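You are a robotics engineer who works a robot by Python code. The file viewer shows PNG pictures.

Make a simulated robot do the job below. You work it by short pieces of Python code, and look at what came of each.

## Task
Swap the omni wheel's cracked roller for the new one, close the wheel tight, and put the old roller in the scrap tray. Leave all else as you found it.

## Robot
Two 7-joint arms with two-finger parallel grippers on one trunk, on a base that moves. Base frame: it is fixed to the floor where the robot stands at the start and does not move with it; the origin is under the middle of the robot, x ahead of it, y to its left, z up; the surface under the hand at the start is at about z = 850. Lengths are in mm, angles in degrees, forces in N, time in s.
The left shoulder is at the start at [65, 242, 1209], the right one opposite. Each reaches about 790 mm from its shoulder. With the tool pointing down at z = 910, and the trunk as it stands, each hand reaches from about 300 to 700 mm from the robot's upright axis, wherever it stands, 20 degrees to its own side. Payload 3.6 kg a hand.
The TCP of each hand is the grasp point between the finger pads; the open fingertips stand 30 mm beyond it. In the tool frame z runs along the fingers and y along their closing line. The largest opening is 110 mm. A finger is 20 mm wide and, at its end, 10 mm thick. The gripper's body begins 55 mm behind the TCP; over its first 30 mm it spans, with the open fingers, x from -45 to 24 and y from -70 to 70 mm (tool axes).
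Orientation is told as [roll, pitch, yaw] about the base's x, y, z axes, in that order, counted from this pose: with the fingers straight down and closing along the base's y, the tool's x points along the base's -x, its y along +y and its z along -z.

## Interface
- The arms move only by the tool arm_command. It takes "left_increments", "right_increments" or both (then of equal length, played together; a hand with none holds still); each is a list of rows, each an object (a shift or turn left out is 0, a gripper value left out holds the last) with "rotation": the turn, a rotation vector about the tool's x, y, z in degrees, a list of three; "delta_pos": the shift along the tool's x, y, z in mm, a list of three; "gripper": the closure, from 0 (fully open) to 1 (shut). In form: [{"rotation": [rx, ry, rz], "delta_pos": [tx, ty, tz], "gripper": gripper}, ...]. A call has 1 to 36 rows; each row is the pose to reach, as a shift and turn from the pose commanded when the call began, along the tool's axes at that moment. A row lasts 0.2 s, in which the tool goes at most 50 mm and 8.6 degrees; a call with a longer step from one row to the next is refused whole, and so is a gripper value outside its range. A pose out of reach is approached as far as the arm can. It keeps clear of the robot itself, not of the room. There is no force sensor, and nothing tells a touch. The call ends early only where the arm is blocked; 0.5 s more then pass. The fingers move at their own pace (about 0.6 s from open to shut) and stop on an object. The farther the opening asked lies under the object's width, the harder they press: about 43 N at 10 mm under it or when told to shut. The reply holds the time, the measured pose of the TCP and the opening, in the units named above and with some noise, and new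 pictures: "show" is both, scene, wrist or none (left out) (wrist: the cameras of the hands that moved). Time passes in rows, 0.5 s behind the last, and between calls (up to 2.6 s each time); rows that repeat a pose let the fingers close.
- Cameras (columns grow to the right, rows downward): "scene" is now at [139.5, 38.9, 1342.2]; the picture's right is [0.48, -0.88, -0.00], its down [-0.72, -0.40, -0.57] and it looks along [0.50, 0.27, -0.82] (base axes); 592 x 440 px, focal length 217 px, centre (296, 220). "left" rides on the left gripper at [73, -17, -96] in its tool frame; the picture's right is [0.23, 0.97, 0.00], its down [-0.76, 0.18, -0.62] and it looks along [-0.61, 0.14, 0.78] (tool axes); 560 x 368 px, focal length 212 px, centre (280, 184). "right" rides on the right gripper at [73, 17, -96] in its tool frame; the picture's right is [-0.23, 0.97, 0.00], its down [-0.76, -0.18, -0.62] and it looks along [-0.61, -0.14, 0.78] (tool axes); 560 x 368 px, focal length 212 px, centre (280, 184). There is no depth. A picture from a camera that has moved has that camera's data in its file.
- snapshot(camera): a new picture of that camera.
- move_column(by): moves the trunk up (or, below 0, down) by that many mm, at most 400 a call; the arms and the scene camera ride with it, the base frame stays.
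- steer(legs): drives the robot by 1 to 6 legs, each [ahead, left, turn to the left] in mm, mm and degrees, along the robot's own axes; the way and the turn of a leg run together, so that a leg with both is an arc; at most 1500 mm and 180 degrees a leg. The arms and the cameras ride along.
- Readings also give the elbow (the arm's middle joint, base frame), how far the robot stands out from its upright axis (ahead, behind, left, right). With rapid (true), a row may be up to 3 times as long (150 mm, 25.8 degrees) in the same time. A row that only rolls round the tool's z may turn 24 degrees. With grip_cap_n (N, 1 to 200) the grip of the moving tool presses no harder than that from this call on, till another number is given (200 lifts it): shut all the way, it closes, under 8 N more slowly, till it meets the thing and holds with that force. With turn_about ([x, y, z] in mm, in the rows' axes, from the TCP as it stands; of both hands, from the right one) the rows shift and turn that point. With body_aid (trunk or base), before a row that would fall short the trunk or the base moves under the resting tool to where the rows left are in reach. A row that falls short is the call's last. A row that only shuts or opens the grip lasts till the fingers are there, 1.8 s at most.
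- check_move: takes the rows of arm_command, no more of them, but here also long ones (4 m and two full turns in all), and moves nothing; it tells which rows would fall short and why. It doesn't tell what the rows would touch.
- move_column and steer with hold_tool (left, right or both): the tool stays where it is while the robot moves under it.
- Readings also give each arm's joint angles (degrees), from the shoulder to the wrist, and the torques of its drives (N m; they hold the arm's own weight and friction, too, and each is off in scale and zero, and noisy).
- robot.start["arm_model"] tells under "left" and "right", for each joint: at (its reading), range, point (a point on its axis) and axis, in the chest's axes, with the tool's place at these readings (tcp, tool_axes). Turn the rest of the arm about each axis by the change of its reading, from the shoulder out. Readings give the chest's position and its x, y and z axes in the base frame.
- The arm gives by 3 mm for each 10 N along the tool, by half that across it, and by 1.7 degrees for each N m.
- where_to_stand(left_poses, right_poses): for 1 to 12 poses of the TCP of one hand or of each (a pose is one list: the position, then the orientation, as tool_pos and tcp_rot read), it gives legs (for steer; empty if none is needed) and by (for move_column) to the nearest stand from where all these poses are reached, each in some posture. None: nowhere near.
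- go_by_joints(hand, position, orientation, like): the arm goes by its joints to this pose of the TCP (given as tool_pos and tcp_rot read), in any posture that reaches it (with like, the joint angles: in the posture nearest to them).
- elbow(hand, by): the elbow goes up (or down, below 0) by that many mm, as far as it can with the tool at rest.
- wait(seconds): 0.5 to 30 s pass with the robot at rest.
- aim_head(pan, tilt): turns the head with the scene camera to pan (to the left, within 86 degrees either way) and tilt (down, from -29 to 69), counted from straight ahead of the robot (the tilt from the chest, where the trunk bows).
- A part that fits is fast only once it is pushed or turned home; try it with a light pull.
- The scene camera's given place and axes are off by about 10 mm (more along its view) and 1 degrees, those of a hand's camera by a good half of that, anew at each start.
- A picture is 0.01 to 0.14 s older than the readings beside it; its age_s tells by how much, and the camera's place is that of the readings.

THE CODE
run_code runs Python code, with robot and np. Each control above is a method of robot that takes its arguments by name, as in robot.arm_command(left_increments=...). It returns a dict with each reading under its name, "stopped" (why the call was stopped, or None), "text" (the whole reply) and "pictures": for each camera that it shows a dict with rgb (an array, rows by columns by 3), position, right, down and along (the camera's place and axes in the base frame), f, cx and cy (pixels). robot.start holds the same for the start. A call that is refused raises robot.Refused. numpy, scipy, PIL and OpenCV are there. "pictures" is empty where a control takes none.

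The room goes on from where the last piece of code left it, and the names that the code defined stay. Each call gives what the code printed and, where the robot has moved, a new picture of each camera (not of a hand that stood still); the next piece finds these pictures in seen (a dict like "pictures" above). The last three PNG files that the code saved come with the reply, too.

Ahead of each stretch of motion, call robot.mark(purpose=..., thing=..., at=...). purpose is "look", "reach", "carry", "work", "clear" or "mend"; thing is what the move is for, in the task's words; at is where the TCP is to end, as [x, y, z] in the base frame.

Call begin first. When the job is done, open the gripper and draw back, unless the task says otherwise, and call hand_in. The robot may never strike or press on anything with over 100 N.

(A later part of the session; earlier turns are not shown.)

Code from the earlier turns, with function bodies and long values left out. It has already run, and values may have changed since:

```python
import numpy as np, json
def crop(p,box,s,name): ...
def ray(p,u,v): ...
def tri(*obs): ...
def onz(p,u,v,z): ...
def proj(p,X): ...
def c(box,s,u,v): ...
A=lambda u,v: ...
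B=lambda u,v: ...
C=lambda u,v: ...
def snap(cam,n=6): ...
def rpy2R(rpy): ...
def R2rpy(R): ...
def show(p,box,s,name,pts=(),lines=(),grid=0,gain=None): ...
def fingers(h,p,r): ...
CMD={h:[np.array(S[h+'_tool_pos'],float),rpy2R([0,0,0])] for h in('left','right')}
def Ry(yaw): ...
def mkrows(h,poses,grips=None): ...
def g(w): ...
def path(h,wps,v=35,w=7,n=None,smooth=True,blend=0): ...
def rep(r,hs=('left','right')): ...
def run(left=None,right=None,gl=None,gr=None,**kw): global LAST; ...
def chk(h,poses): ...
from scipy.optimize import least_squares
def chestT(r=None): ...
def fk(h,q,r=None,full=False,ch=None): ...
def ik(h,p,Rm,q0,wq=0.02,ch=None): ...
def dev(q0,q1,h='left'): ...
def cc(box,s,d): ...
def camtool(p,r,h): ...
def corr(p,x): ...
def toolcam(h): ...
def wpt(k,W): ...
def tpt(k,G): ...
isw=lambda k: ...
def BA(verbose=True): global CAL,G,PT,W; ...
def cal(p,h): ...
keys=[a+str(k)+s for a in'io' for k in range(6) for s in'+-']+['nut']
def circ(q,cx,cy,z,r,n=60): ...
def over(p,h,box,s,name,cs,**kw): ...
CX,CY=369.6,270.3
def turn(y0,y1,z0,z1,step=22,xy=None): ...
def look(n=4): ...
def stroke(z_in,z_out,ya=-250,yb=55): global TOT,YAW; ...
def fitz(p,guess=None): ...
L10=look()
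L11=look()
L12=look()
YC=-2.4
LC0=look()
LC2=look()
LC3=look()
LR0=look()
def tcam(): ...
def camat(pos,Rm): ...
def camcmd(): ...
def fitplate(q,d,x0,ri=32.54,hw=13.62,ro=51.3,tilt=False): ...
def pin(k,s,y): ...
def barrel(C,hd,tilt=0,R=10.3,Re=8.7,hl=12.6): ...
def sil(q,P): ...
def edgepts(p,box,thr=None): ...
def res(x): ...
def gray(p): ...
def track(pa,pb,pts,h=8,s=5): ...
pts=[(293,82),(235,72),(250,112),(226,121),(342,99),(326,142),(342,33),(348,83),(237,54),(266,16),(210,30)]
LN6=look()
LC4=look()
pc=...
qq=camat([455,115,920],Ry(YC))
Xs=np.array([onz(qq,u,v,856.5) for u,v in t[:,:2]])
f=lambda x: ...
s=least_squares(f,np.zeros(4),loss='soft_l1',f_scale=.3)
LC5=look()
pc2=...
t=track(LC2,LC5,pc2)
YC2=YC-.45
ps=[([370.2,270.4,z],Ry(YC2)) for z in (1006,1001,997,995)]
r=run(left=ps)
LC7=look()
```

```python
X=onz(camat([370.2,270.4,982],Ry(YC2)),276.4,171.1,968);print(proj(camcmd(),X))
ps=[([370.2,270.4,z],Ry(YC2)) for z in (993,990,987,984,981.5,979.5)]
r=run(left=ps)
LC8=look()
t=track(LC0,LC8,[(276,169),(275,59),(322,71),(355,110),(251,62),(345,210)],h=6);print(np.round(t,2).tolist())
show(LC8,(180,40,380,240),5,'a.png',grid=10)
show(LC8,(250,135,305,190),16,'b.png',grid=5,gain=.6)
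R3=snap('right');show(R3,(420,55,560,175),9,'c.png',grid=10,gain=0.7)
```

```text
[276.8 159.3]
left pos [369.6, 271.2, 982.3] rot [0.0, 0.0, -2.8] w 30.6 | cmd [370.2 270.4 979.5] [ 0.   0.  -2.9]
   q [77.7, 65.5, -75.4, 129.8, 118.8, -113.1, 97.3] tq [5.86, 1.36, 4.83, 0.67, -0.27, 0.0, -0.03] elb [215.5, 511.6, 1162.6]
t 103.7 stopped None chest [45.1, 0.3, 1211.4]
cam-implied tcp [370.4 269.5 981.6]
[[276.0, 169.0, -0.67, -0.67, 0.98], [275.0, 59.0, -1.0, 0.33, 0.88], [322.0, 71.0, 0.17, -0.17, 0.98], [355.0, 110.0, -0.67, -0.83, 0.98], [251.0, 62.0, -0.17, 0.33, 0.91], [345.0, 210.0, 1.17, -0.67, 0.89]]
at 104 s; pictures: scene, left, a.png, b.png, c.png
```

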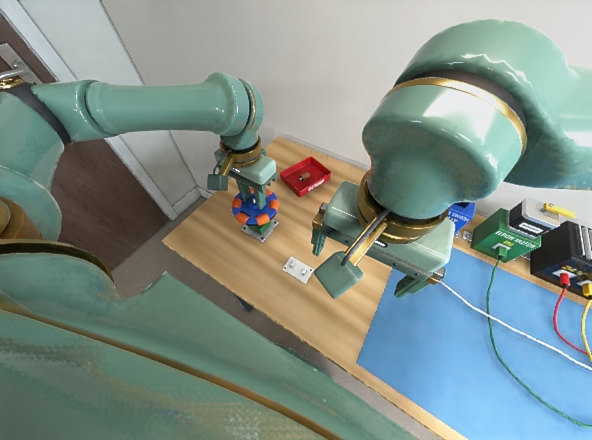

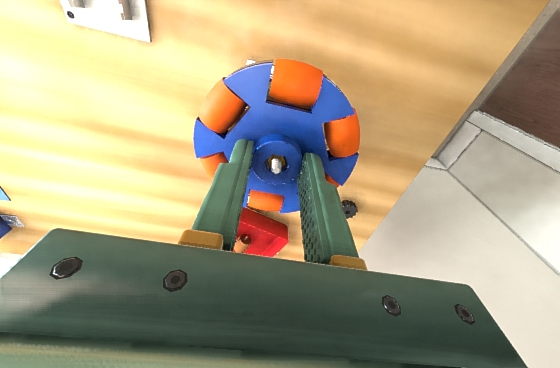

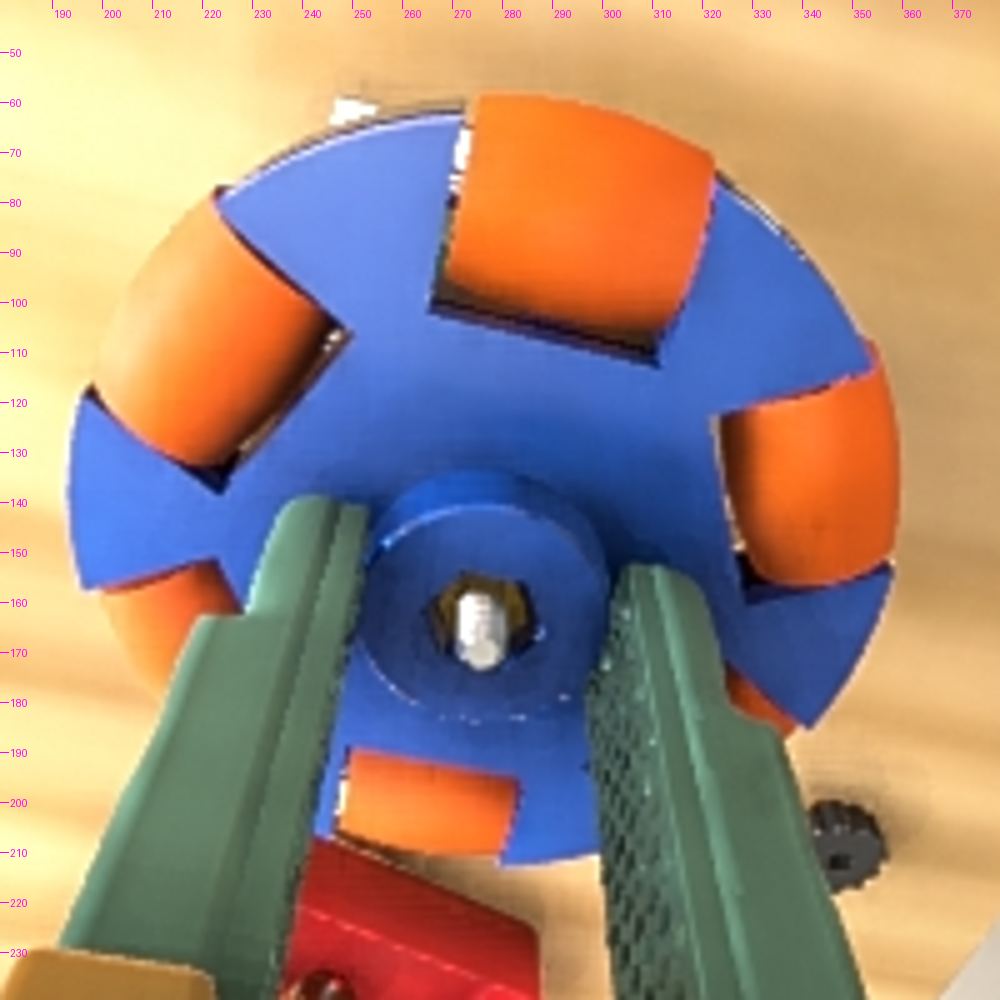

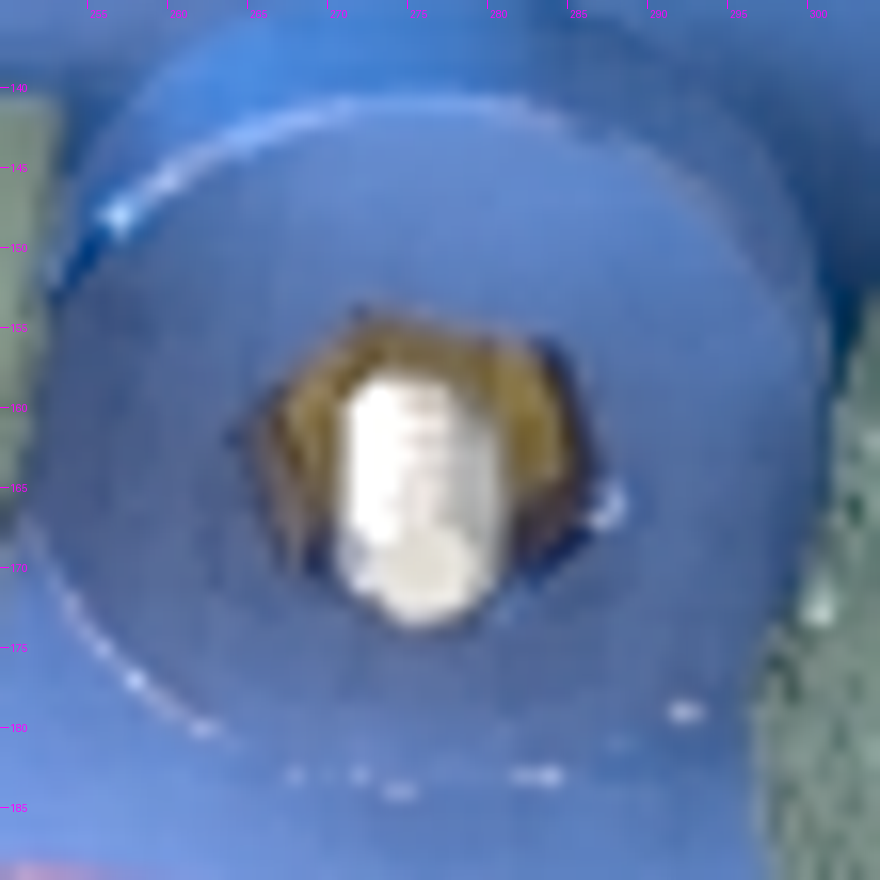

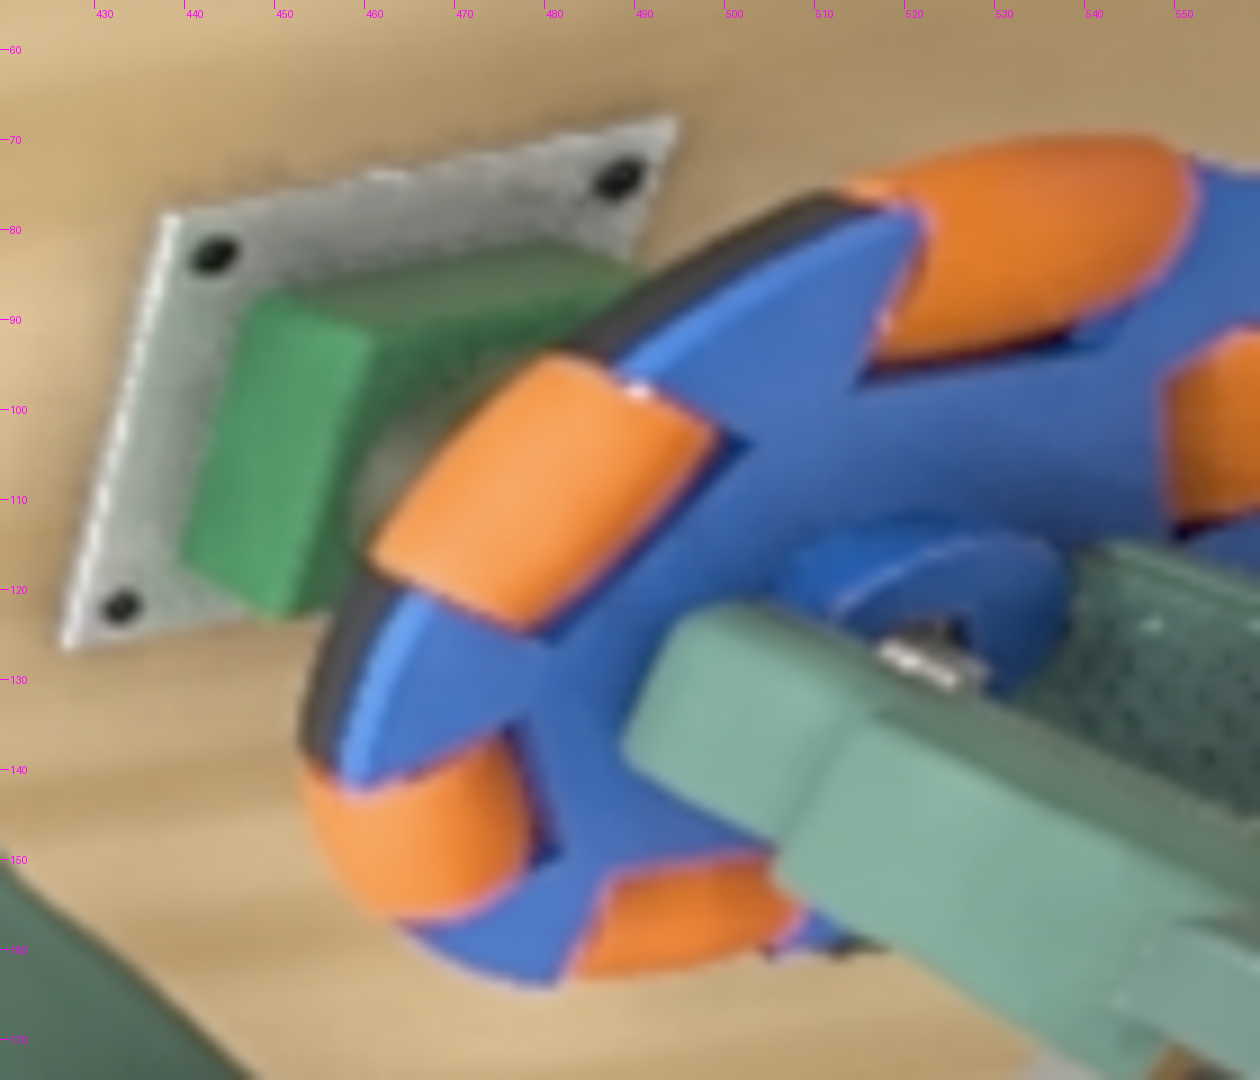

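```python
robot.mark(purpose='clear',thing="omni wheel's cover",at=[370.2,270.4,1012])
p0=(np.array([370.2,270.4,982.]),Ry(YC2))
r=run(left=[p0,p0]+[([370.2,270.4,z],Ry(YC2)) for z in (988,1000,1012)],gl=[g(36),g(42)]+[g(42)]*3)
LC9=look()
robot.mark(purpose='reach',thing='thumb nut',at=[485,385,885])
ps=path('left',[([445,345,1012],Ry(32)),([485,385,960],Ry(52)),([485,385,925],Ry(55))],v=35,w=8,blend=20)
r=run(left=ps)
LU0=look()
t=track(L12,LU0,[(276,137)],h=20);print(t)
show(LC9,(190,40,370,220),5,'b.png',grid=10)
show(LU0,(200,70,360,190),7,'a.png',grid=10)
```

```text
left pos [368.5, 270.5, 1013.1] rot [0.0, -0.1, -2.8] w 41.6 | cmd [ 370.2  270.4 1012. ] [ 0.   0.  -2.9]
   q [83.1, 65.9, -75.1, 130.6, 126.0, -117.0, 100.1] tq [6.94, 1.54, 6.09, 0.59, 0.03, -0.07, 0.08] elb [213.0, 517.5, 1176.0]
t 105.1 stopped None chest [45.6, 0.5, 1211.2]
cam-implied tcp [ 370.5  270.6 1012.2]
left pos [484.6, 385.8, 924.4] rot [0.2, 0.2, 55.1] w 41.6 | cmd [485. 385. 925.] [ 0.  0. 55.]
   q [75.6, 62.6, -77.6, 93.7, 111.2, -101.2, 117.0] tq [8.91, 3.03, 7.19, 2.01, -0.12, 0.03, -0.03] elb [229.0, 504.6, 1149.8]
t 107.5 stopped None chest [45.9, 0.5, 1211.2]
cam-implied tcp [485.4 385.  924.2]
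[[276.  137.   -0.5   0.3   1. ]]
at 108 s; pictures: scene, left, b.png, a.png
```

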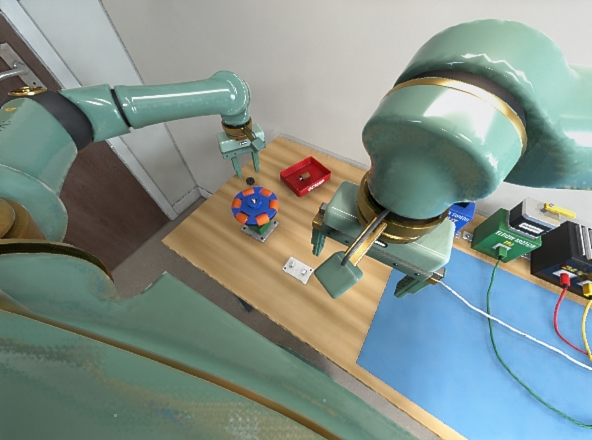

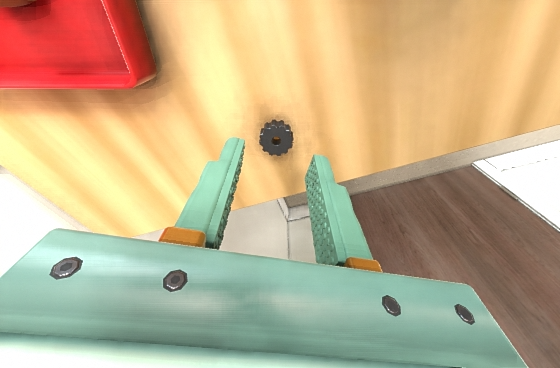

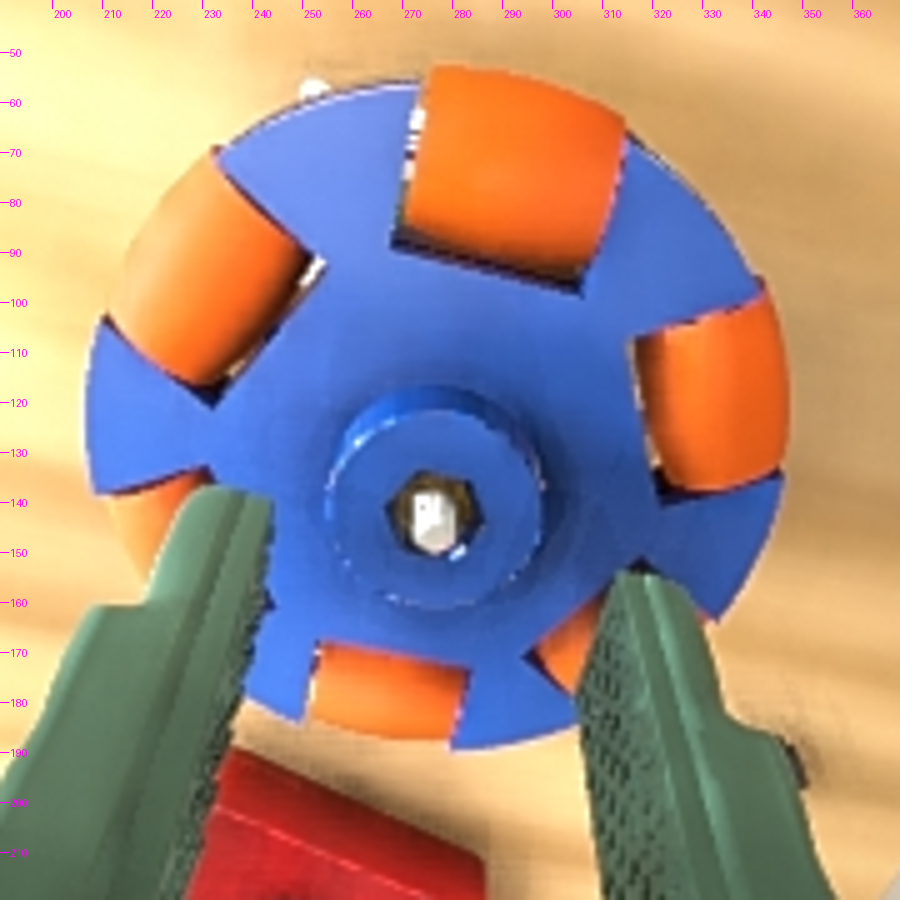

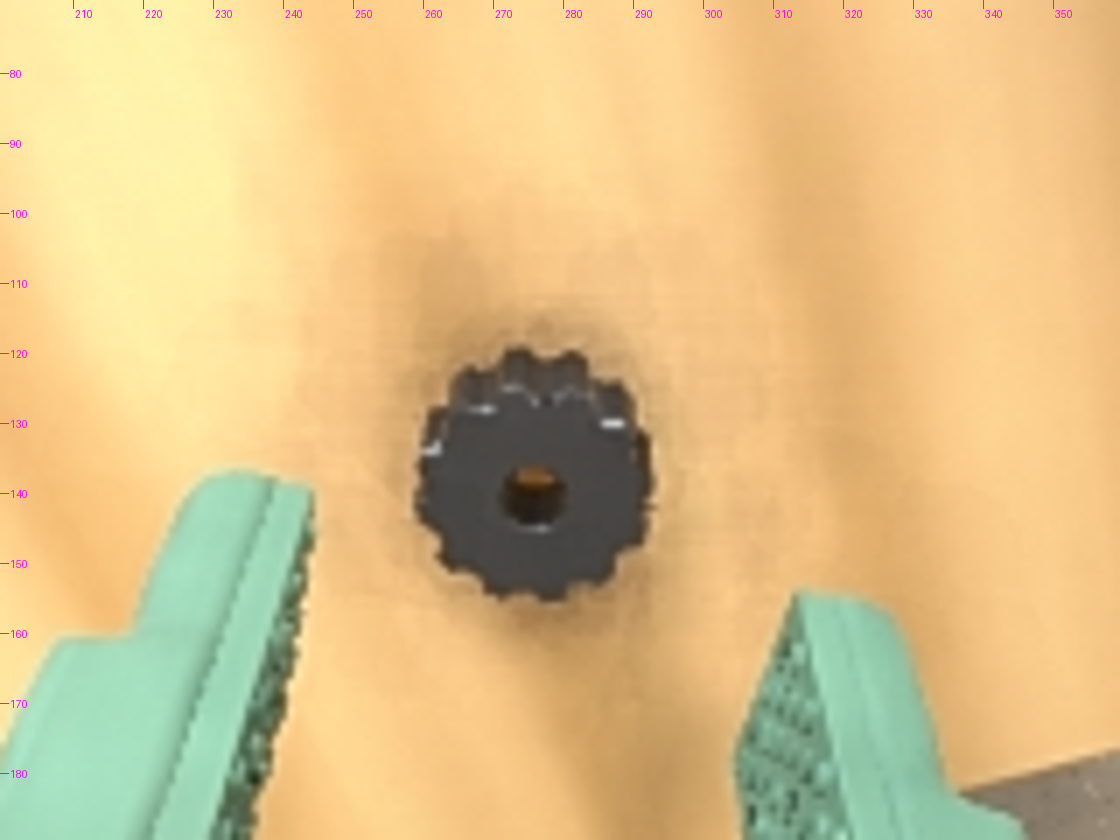

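```python
ps=path('left',[([485.2,384.9,885.5],Ry(55))],v=14)
r=run(left=ps+[ps[-1]]*2,gl=[g(40)]*(len(ps)+1)+[1])
LU1=look()
t=track(L11,LU1,[(276,168)],h=14);print(t)
if 23<r['left_grip_width']<25.5:
    robot.mark(purpose='carry',thing='thumb nut, onto the stud',at=[CX,CY,995])
    ps=[([485.2,384.9,890],Ry(55))]
    keep=list(CMD['left']);CMD['left']=[np.array(ps[-1][0]),ps[-1][1]]
    ps+=path('left',[([483,383,965],Ry(55)),([440,340,1022],Ry(55)),([CX,CY,1030],Ry(55)),([CX,CY,1018],Ry(55))],v=33,blend=14)
    CMD['left']=keep
    r=run(left=ps)
    LU2=look()
    show(LU2,(245,110,310,195),12,'b.png',grid=5,gain=.7)
    show(L10,(245,110,310,195),12,'a.png',grid=5,gain=.7)
    R3=snap('right');show(R3,(480,95,560,175),12,'c.png',grid=10,gain=0.6)
```

```text
left pos [485.6, 385.1, 884.5] rot [0.0, 0.0, 55.2] w 24.0 | cmd [485.2 384.9 885.5] [ 0.  0. 55.]
   q [71.0, 61.0, -77.9, 91.0, 105.8, -95.0, 113.6] tq [8.98, 3.76, 6.66, 2.1, 0.06, -0.12, 0.11] elb [225.7, 502.2, 1135.2]
t 109.4 stopped None chest [45.8, 0.5, 1211.2]
cam-implied tcp [485.6 386.  885.2]
[[276.  168.    0.3  -0.5   0.9]]
left pos [368.6, 271.3, 1017.5] rot [0.0, 0.0, 55.2] w 24.0 | cmd [ 369.6  270.3 1018. ] [ 0.  0. 55.]
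   q [89.8, 66.3, -81.6, 130.5, 126.5, -114.2, 156.8] tq [7.66, 0.81, 6.17, 0.47, 0.05, 0.06, 0.07] elb [218.1, 516.1, 1189.7]
t 112.2 stopped None chest [45.7, 0.7, 1211.2]
cam-implied tcp [ 369.8  272.3 1017.3]
at 112 s; pictures: scene, left, b.png, a.png, c.png
```

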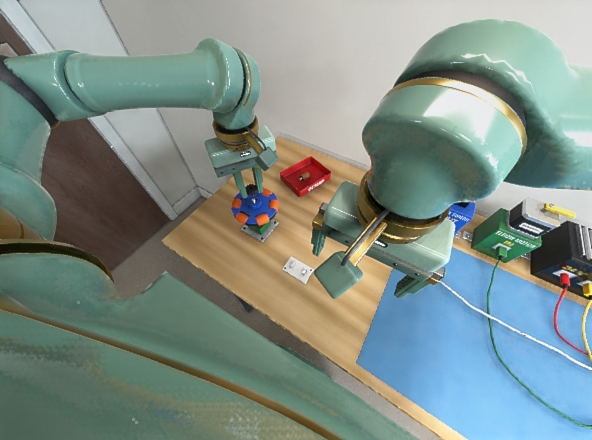

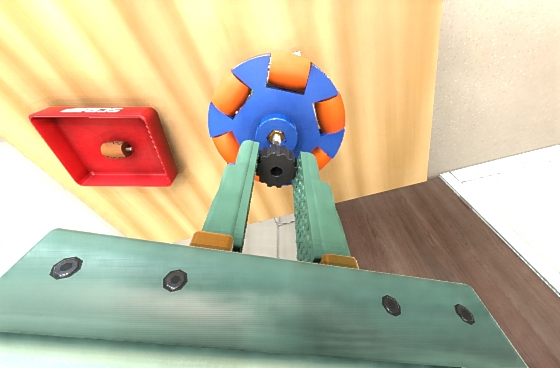

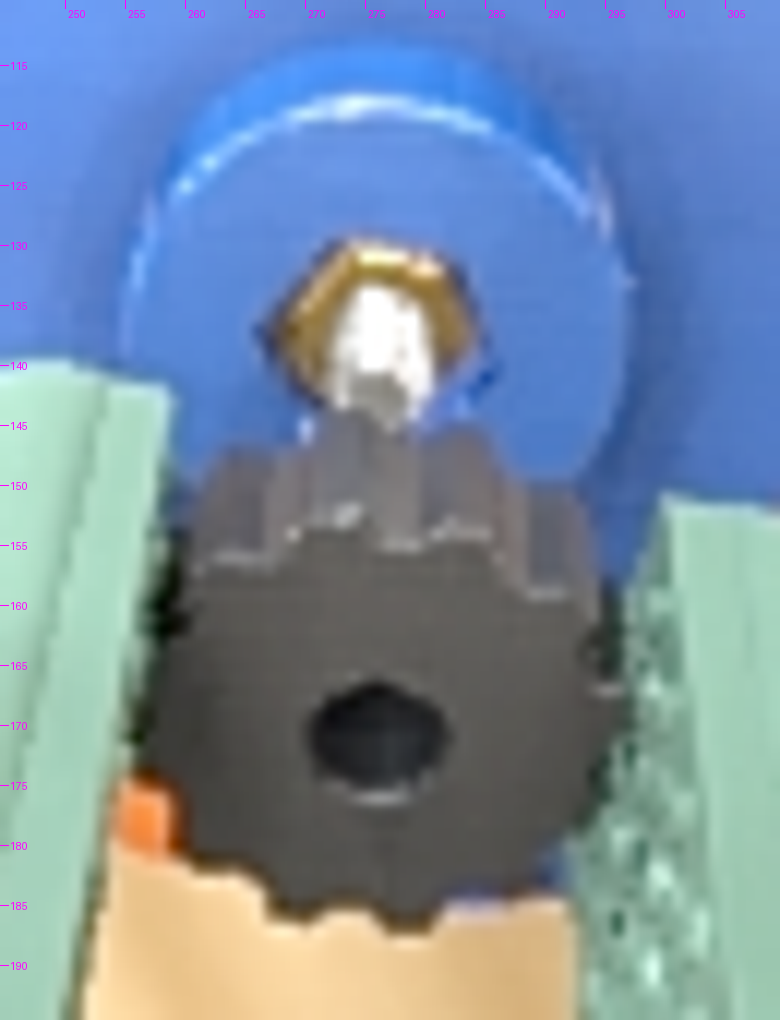

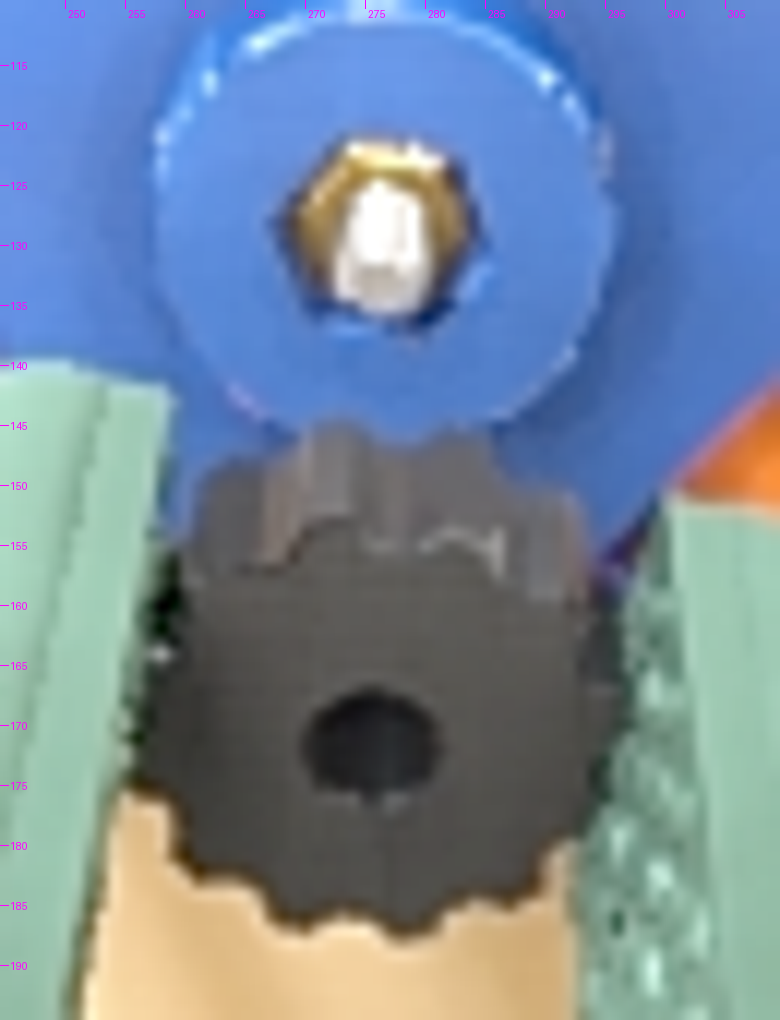

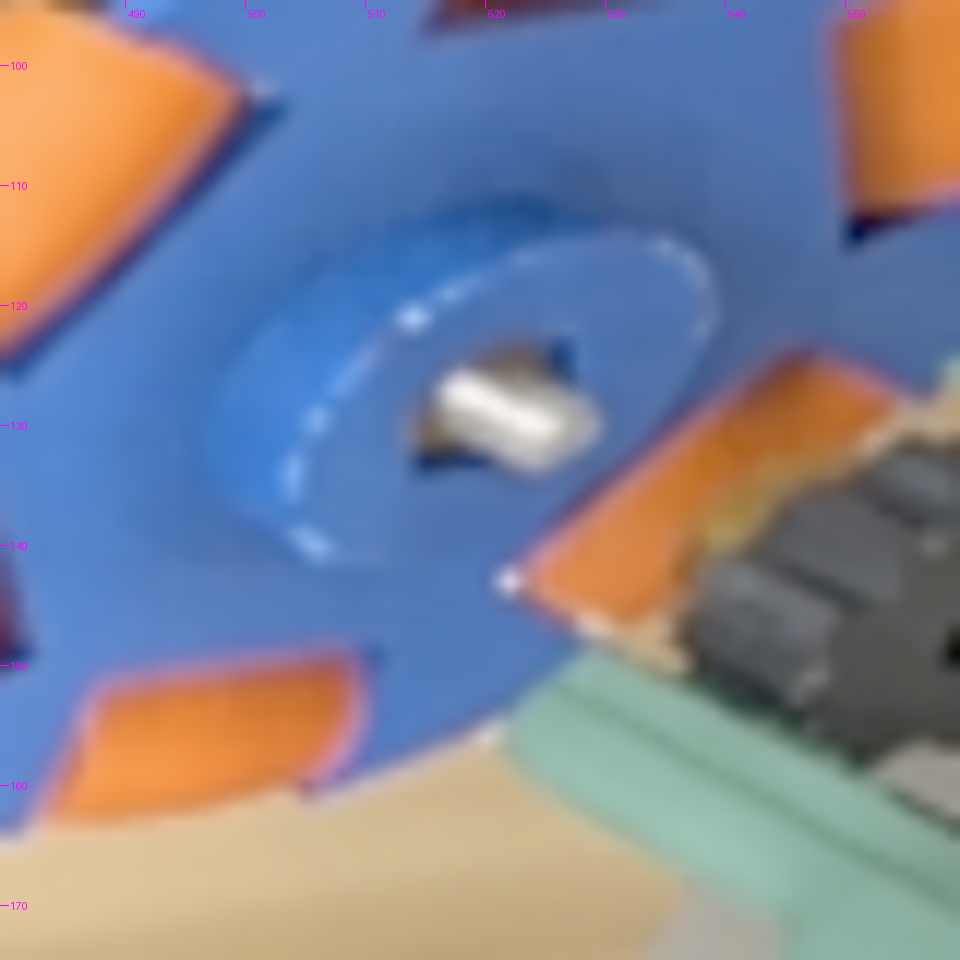

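```python
q=camcmd()
print('hub',onz(q,275.9,137.2,959.3),'stud',onz(q,276,142.6,968),'nut',onz(q,276,171.2,1018-16.2))
qq=camat([CX,CY,1035],Ry(55));print('ref hub',onz(qq,276.2,128.6,959.3),'stud',onz(qq,276.4,133.4,968),'nut',onz(qq,275.5,171.8,1035-15.8))
ps=[([CX,CY,z],Ry(55)) for z in (1013,1007,1003,1000,997.5,995.5,994.5)]
r=run(left=ps)
LU3=look()
show(LU3,(245,120,310,195),12,'b.png',grid=10,gain=.6)
R3=snap('right');show(R3,(480,95,560,165),12,'c.png',grid=10,gain=0.6)
```

```text
hub [369.6 268.5 959.3] stud [369.4 268.6 968. ] nut [ 369.2  270.2 1001.8]
ref hub [370.  269.  959.3] stud [369.7 269.3 968. ] nut [ 369.6  270.2 1019.2]
left pos [369.3, 270.0, 997.7] rot [0.0, -0.1, 55.2] w 24.0 | cmd [369.6 270.3 994.5] [ 0.  0. 55.]
   q [86.4, 66.1, -82.1, 130.3, 121.5, -111.4, 155.3] tq [4.82, -0.11, 3.15, 0.66, 0.33, 0.19, 0.03] elb [215.0, 514.9, 1184.1]
t 113.6 stopped None chest [45.4, 0.4, 1211.4]
cam-implied tcp [370.5 270.5 996.5]
at 114 s; pictures: scene, left, b.png, c.png
```

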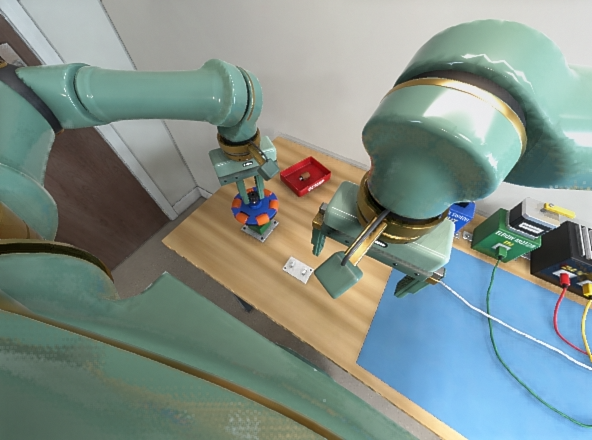

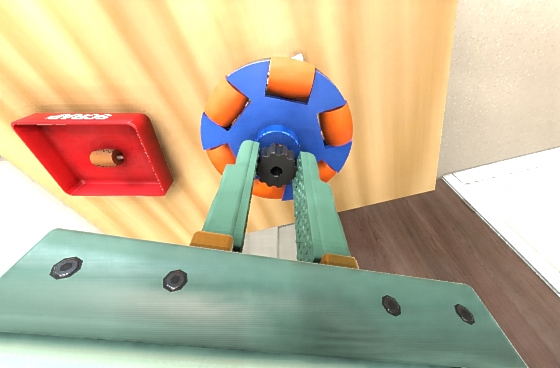

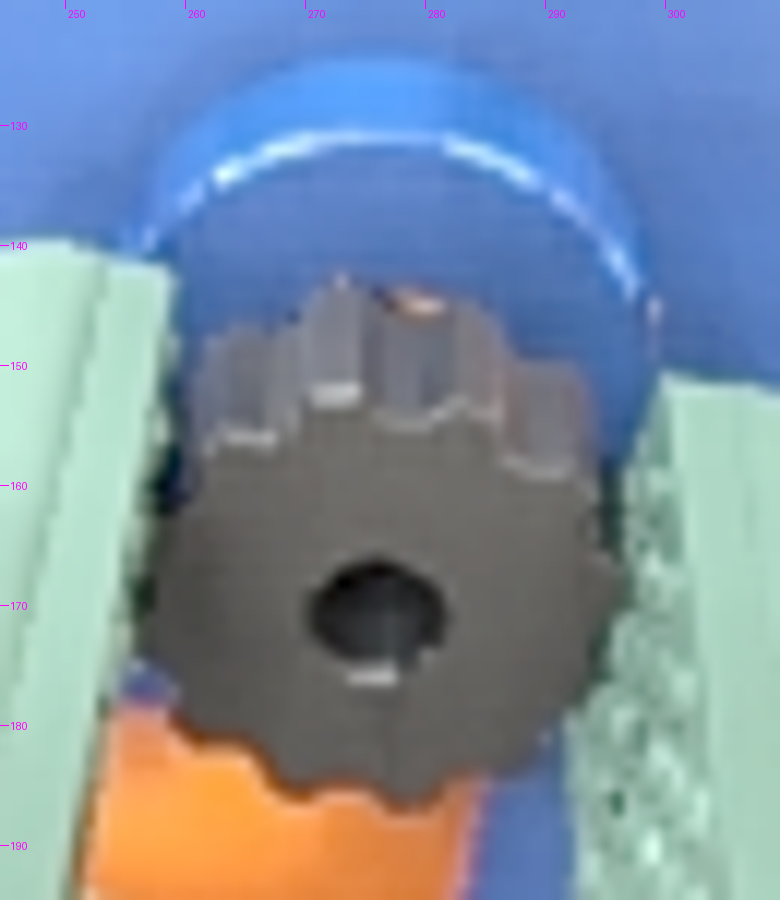

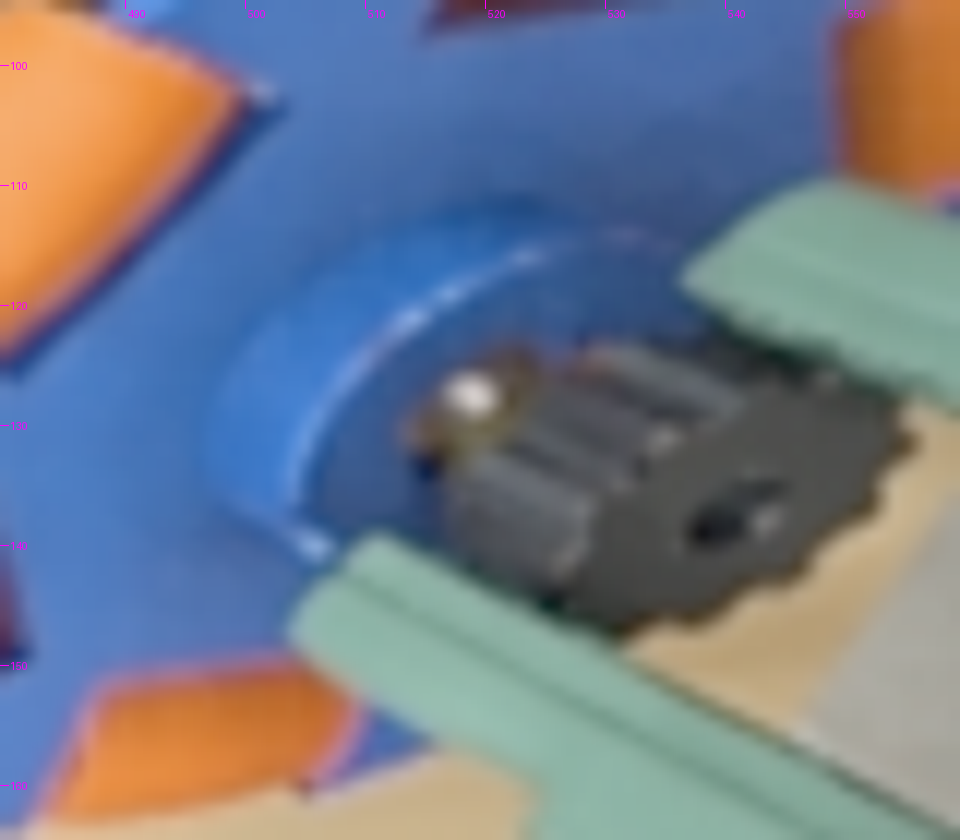

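```python
robot.mark(purpose='work',thing='thumb nut, screwing the wheel shut',at=[CX,CY,992])
ps=turn(55,-248,994.5,994.3,step=20)
r=run(left=ps)
YAW=-248;TIN=303
LU4=look()
show(LU4,(245,120,310,195),12,'b.png',grid=10,gain=.6)
R3=snap('right');show(R3,(480,95,560,165),12,'c.png',grid=10,gain=0.6)
show(LU4,(190,50,370,230),5,'a.png',grid=10,pts=[proj(camcmd(),wpt(k,W)) for k in keys])
```

```text
left pos [370.4, 270.0, 997.7] rot [0.0, -0.1, 112.2] w 24.0 | cmd [369.6 270.3 994.3] [  0.   0. 112.]
   q [52.5, 57.3, -42.3, 130.1, 133.1, -142.6, -131.0] tq [5.57, 3.13, 3.97, 1.51, 0.22, 0.05, 0.05] elb [212.3, 496.2, 1094.2]
t 117.4 stopped None chest [45.1, 0.3, 1212.0]
cam-implied tcp [370.6 270.2 996.1]
at 117 s; pictures: scene, left, b.png, c.png, a.png
```

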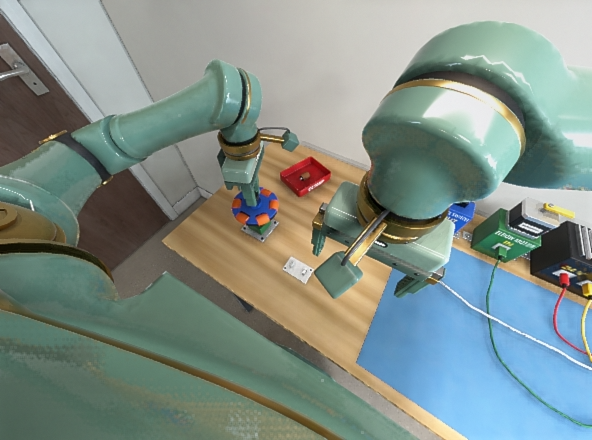

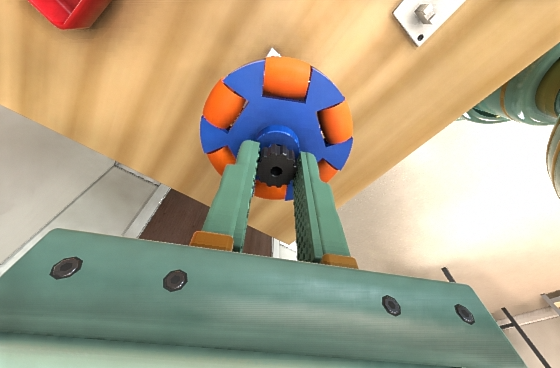

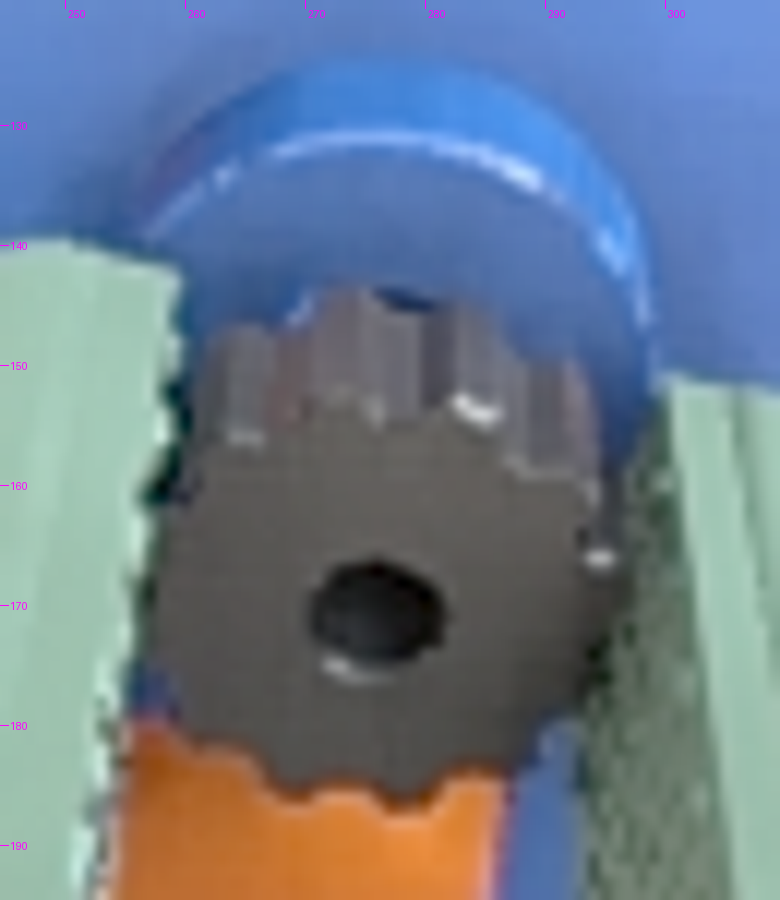

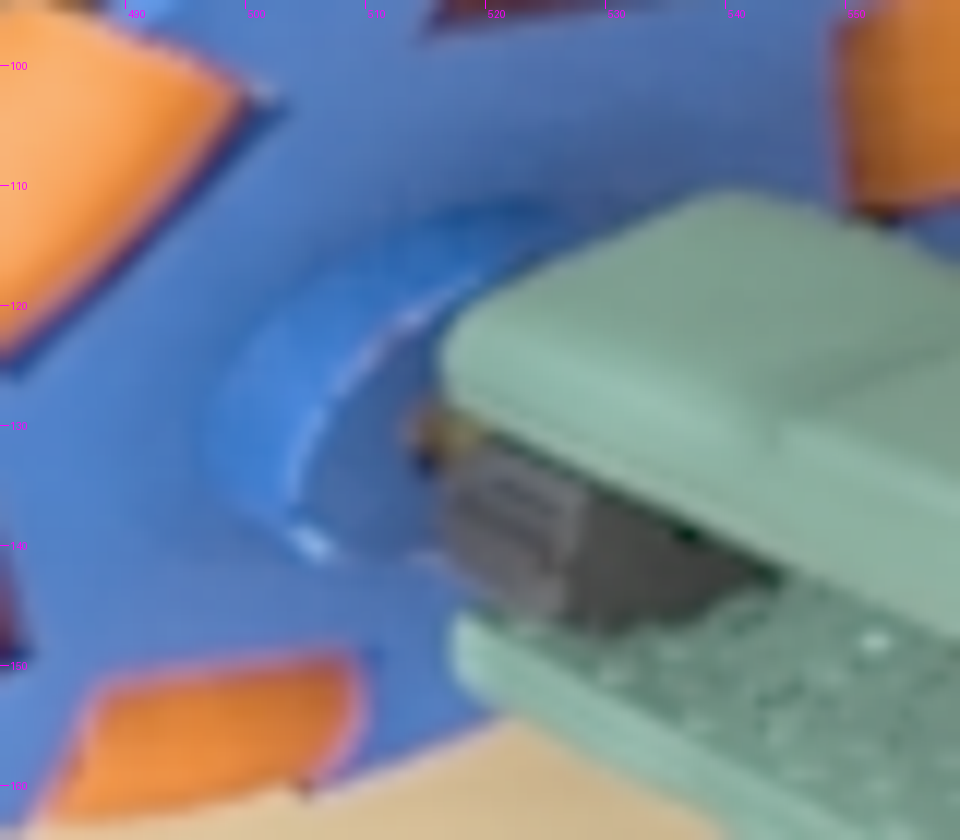

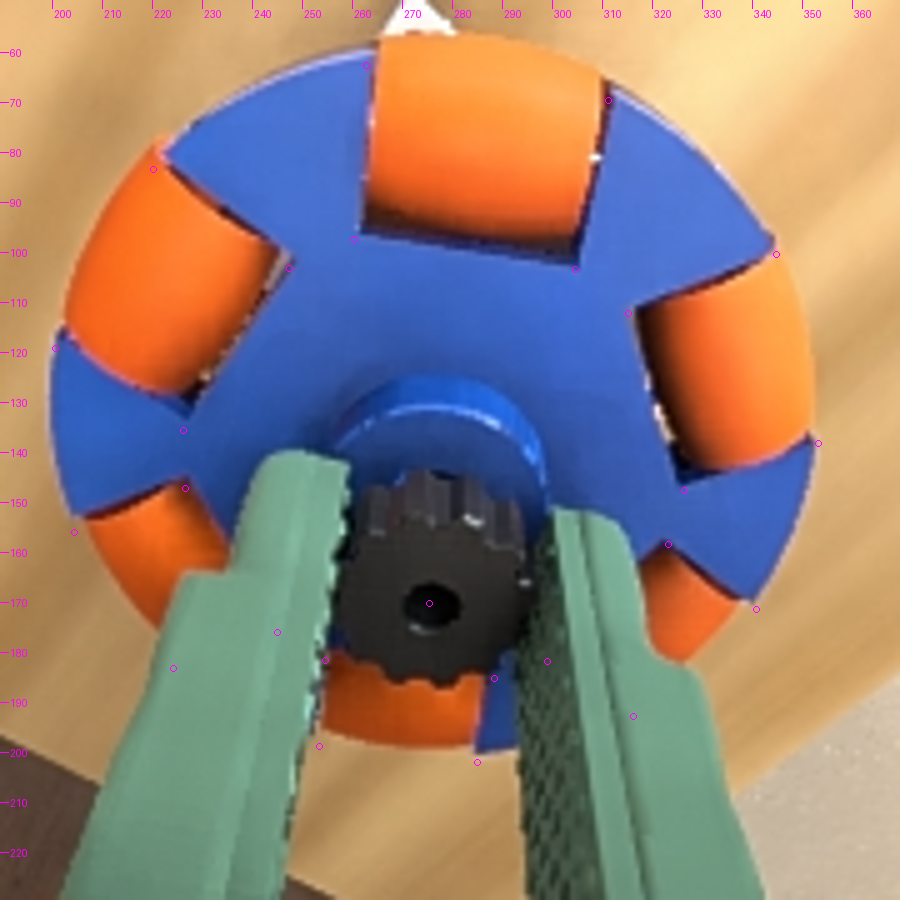

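```python
def stroke_in(z_in,z_out,ya=58,yb=-250,step=23):
    global YAW,TIN
    back=turn(YAW,ya,z_in,z_in,step=23)
    ps=[(np.array([CX,CY,z_in]),CMD['left'][1])]+back+[back[-1]]
    gs=[g(38)]*(len(ps)-1)+[1]
    fw=turn(ya,yb,z_in,z_out,step=step)
    r=run(left=ps+fw,gl=gs+[1]*len(fw))
    YAW=yb;TIN+=ya-yb;print('total in',TIN)
    return r
r=stroke_in(995,993.5)
LU5=look()
show(LU5,(245,120,310,195),12,'b.png',grid=10,gain=.6)
R3=snap('right');show(R3,(480,95,560,165),12,'c.png',grid=10,gain=0.6)
```

```text
left pos [370.8, 270.3, 993.8] rot [-0.1, 0.1, 110.0] w 23.7 | cmd [369.6 270.3 993.5] [  0.   0. 110.]
   q [52.4, 57.8, -42.6, 130.4, 131.5, -141.0, -134.6] tq [6.61, 3.29, 4.39, 2.21, 0.55, 0.05, 0.02] elb [212.2, 493.9, 1093.2]
t 125.0 stopped None chest [45.7, 0.5, 1211.5]
total in 611
cam-implied tcp [370.  270.2 994.3]
at 125 s; pictures: scene, b.png, c.png
```

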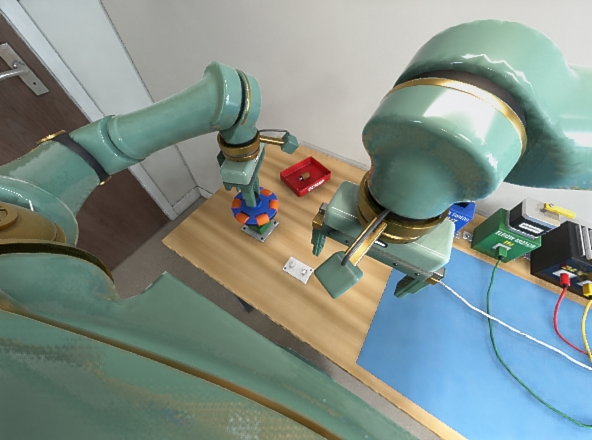

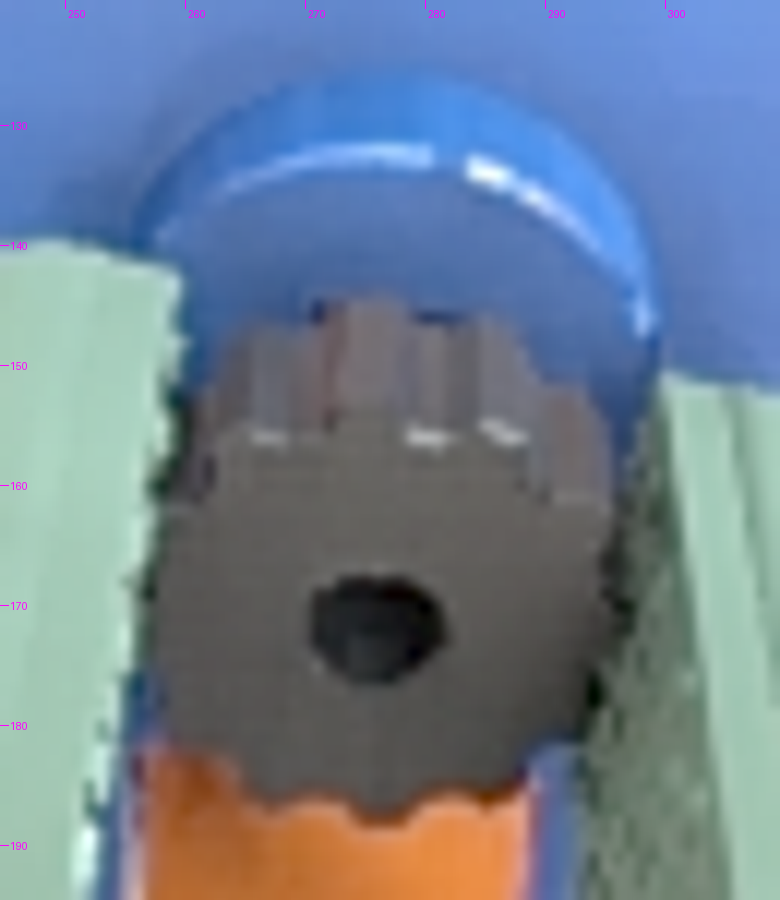

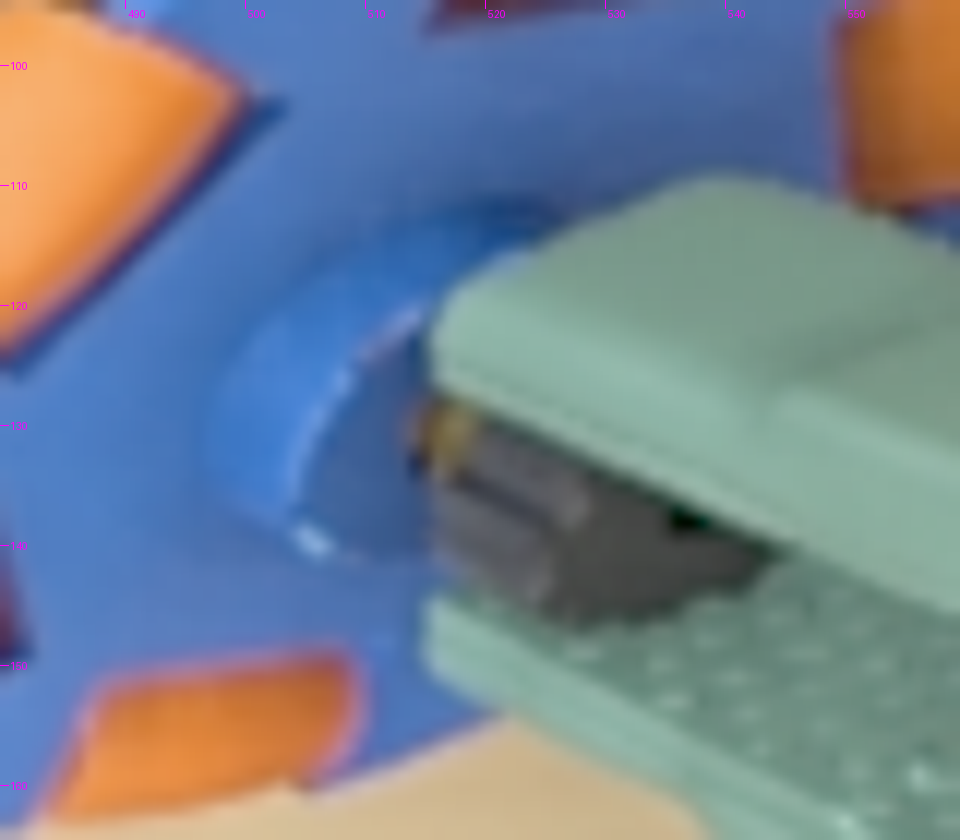

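```python
r=stroke_in(994.2,993)
R3=snap('right');show(R3,(480,95,560,165),12,'a.png',grid=10,gain=0.6)
r=stroke_in(993.5,992.3)
LU6=look()
show(LU6,(190,50,370,230),5,'b.png',grid=10,pts=[proj(camcmd(),wpt(k,W)) for k in keys])
R3=snap('right');show(R3,(480,95,560,165),12,'c.png',grid=10,gain=0.6)
```

```text
left pos [369.5, 270.7, 992.7] rot [0.1, 0.0, 110.2] w 24.3 | cmd [369.6 270.3 993. ] [  0.   0. 110.]
   q [53.2, 58.2, -43.7, 130.2, 130.9, -139.5, -135.5] tq [6.61, 3.46, 5.0, 2.76, 0.38, 0.14, 0.05] elb [210.0, 495.5, 1098.7]
t 132.7 stopped None chest [45.9, 0.6, 1211.2]
total in 919
left pos [369.4, 270.2, 992.8] rot [0.0, 0.1, 109.8] w 24.3 | cmd [369.6 270.3 992.3] [  0.   0. 110.]
   q [53.0, 58.4, -44.0, 130.1, 129.9, -138.5, -136.6] tq [6.86, 3.61, 4.94, 2.57, 0.46, 0.03, 0.0] elb [209.2, 496.1, 1098.2]
t 140.6 stopped None chest [45.5, 0.5, 1212.2]
total in 1227
cam-implied tcp [369.8 269.7 992.9]
at 141 s; pictures: scene, a.png, b.png, c.png
```

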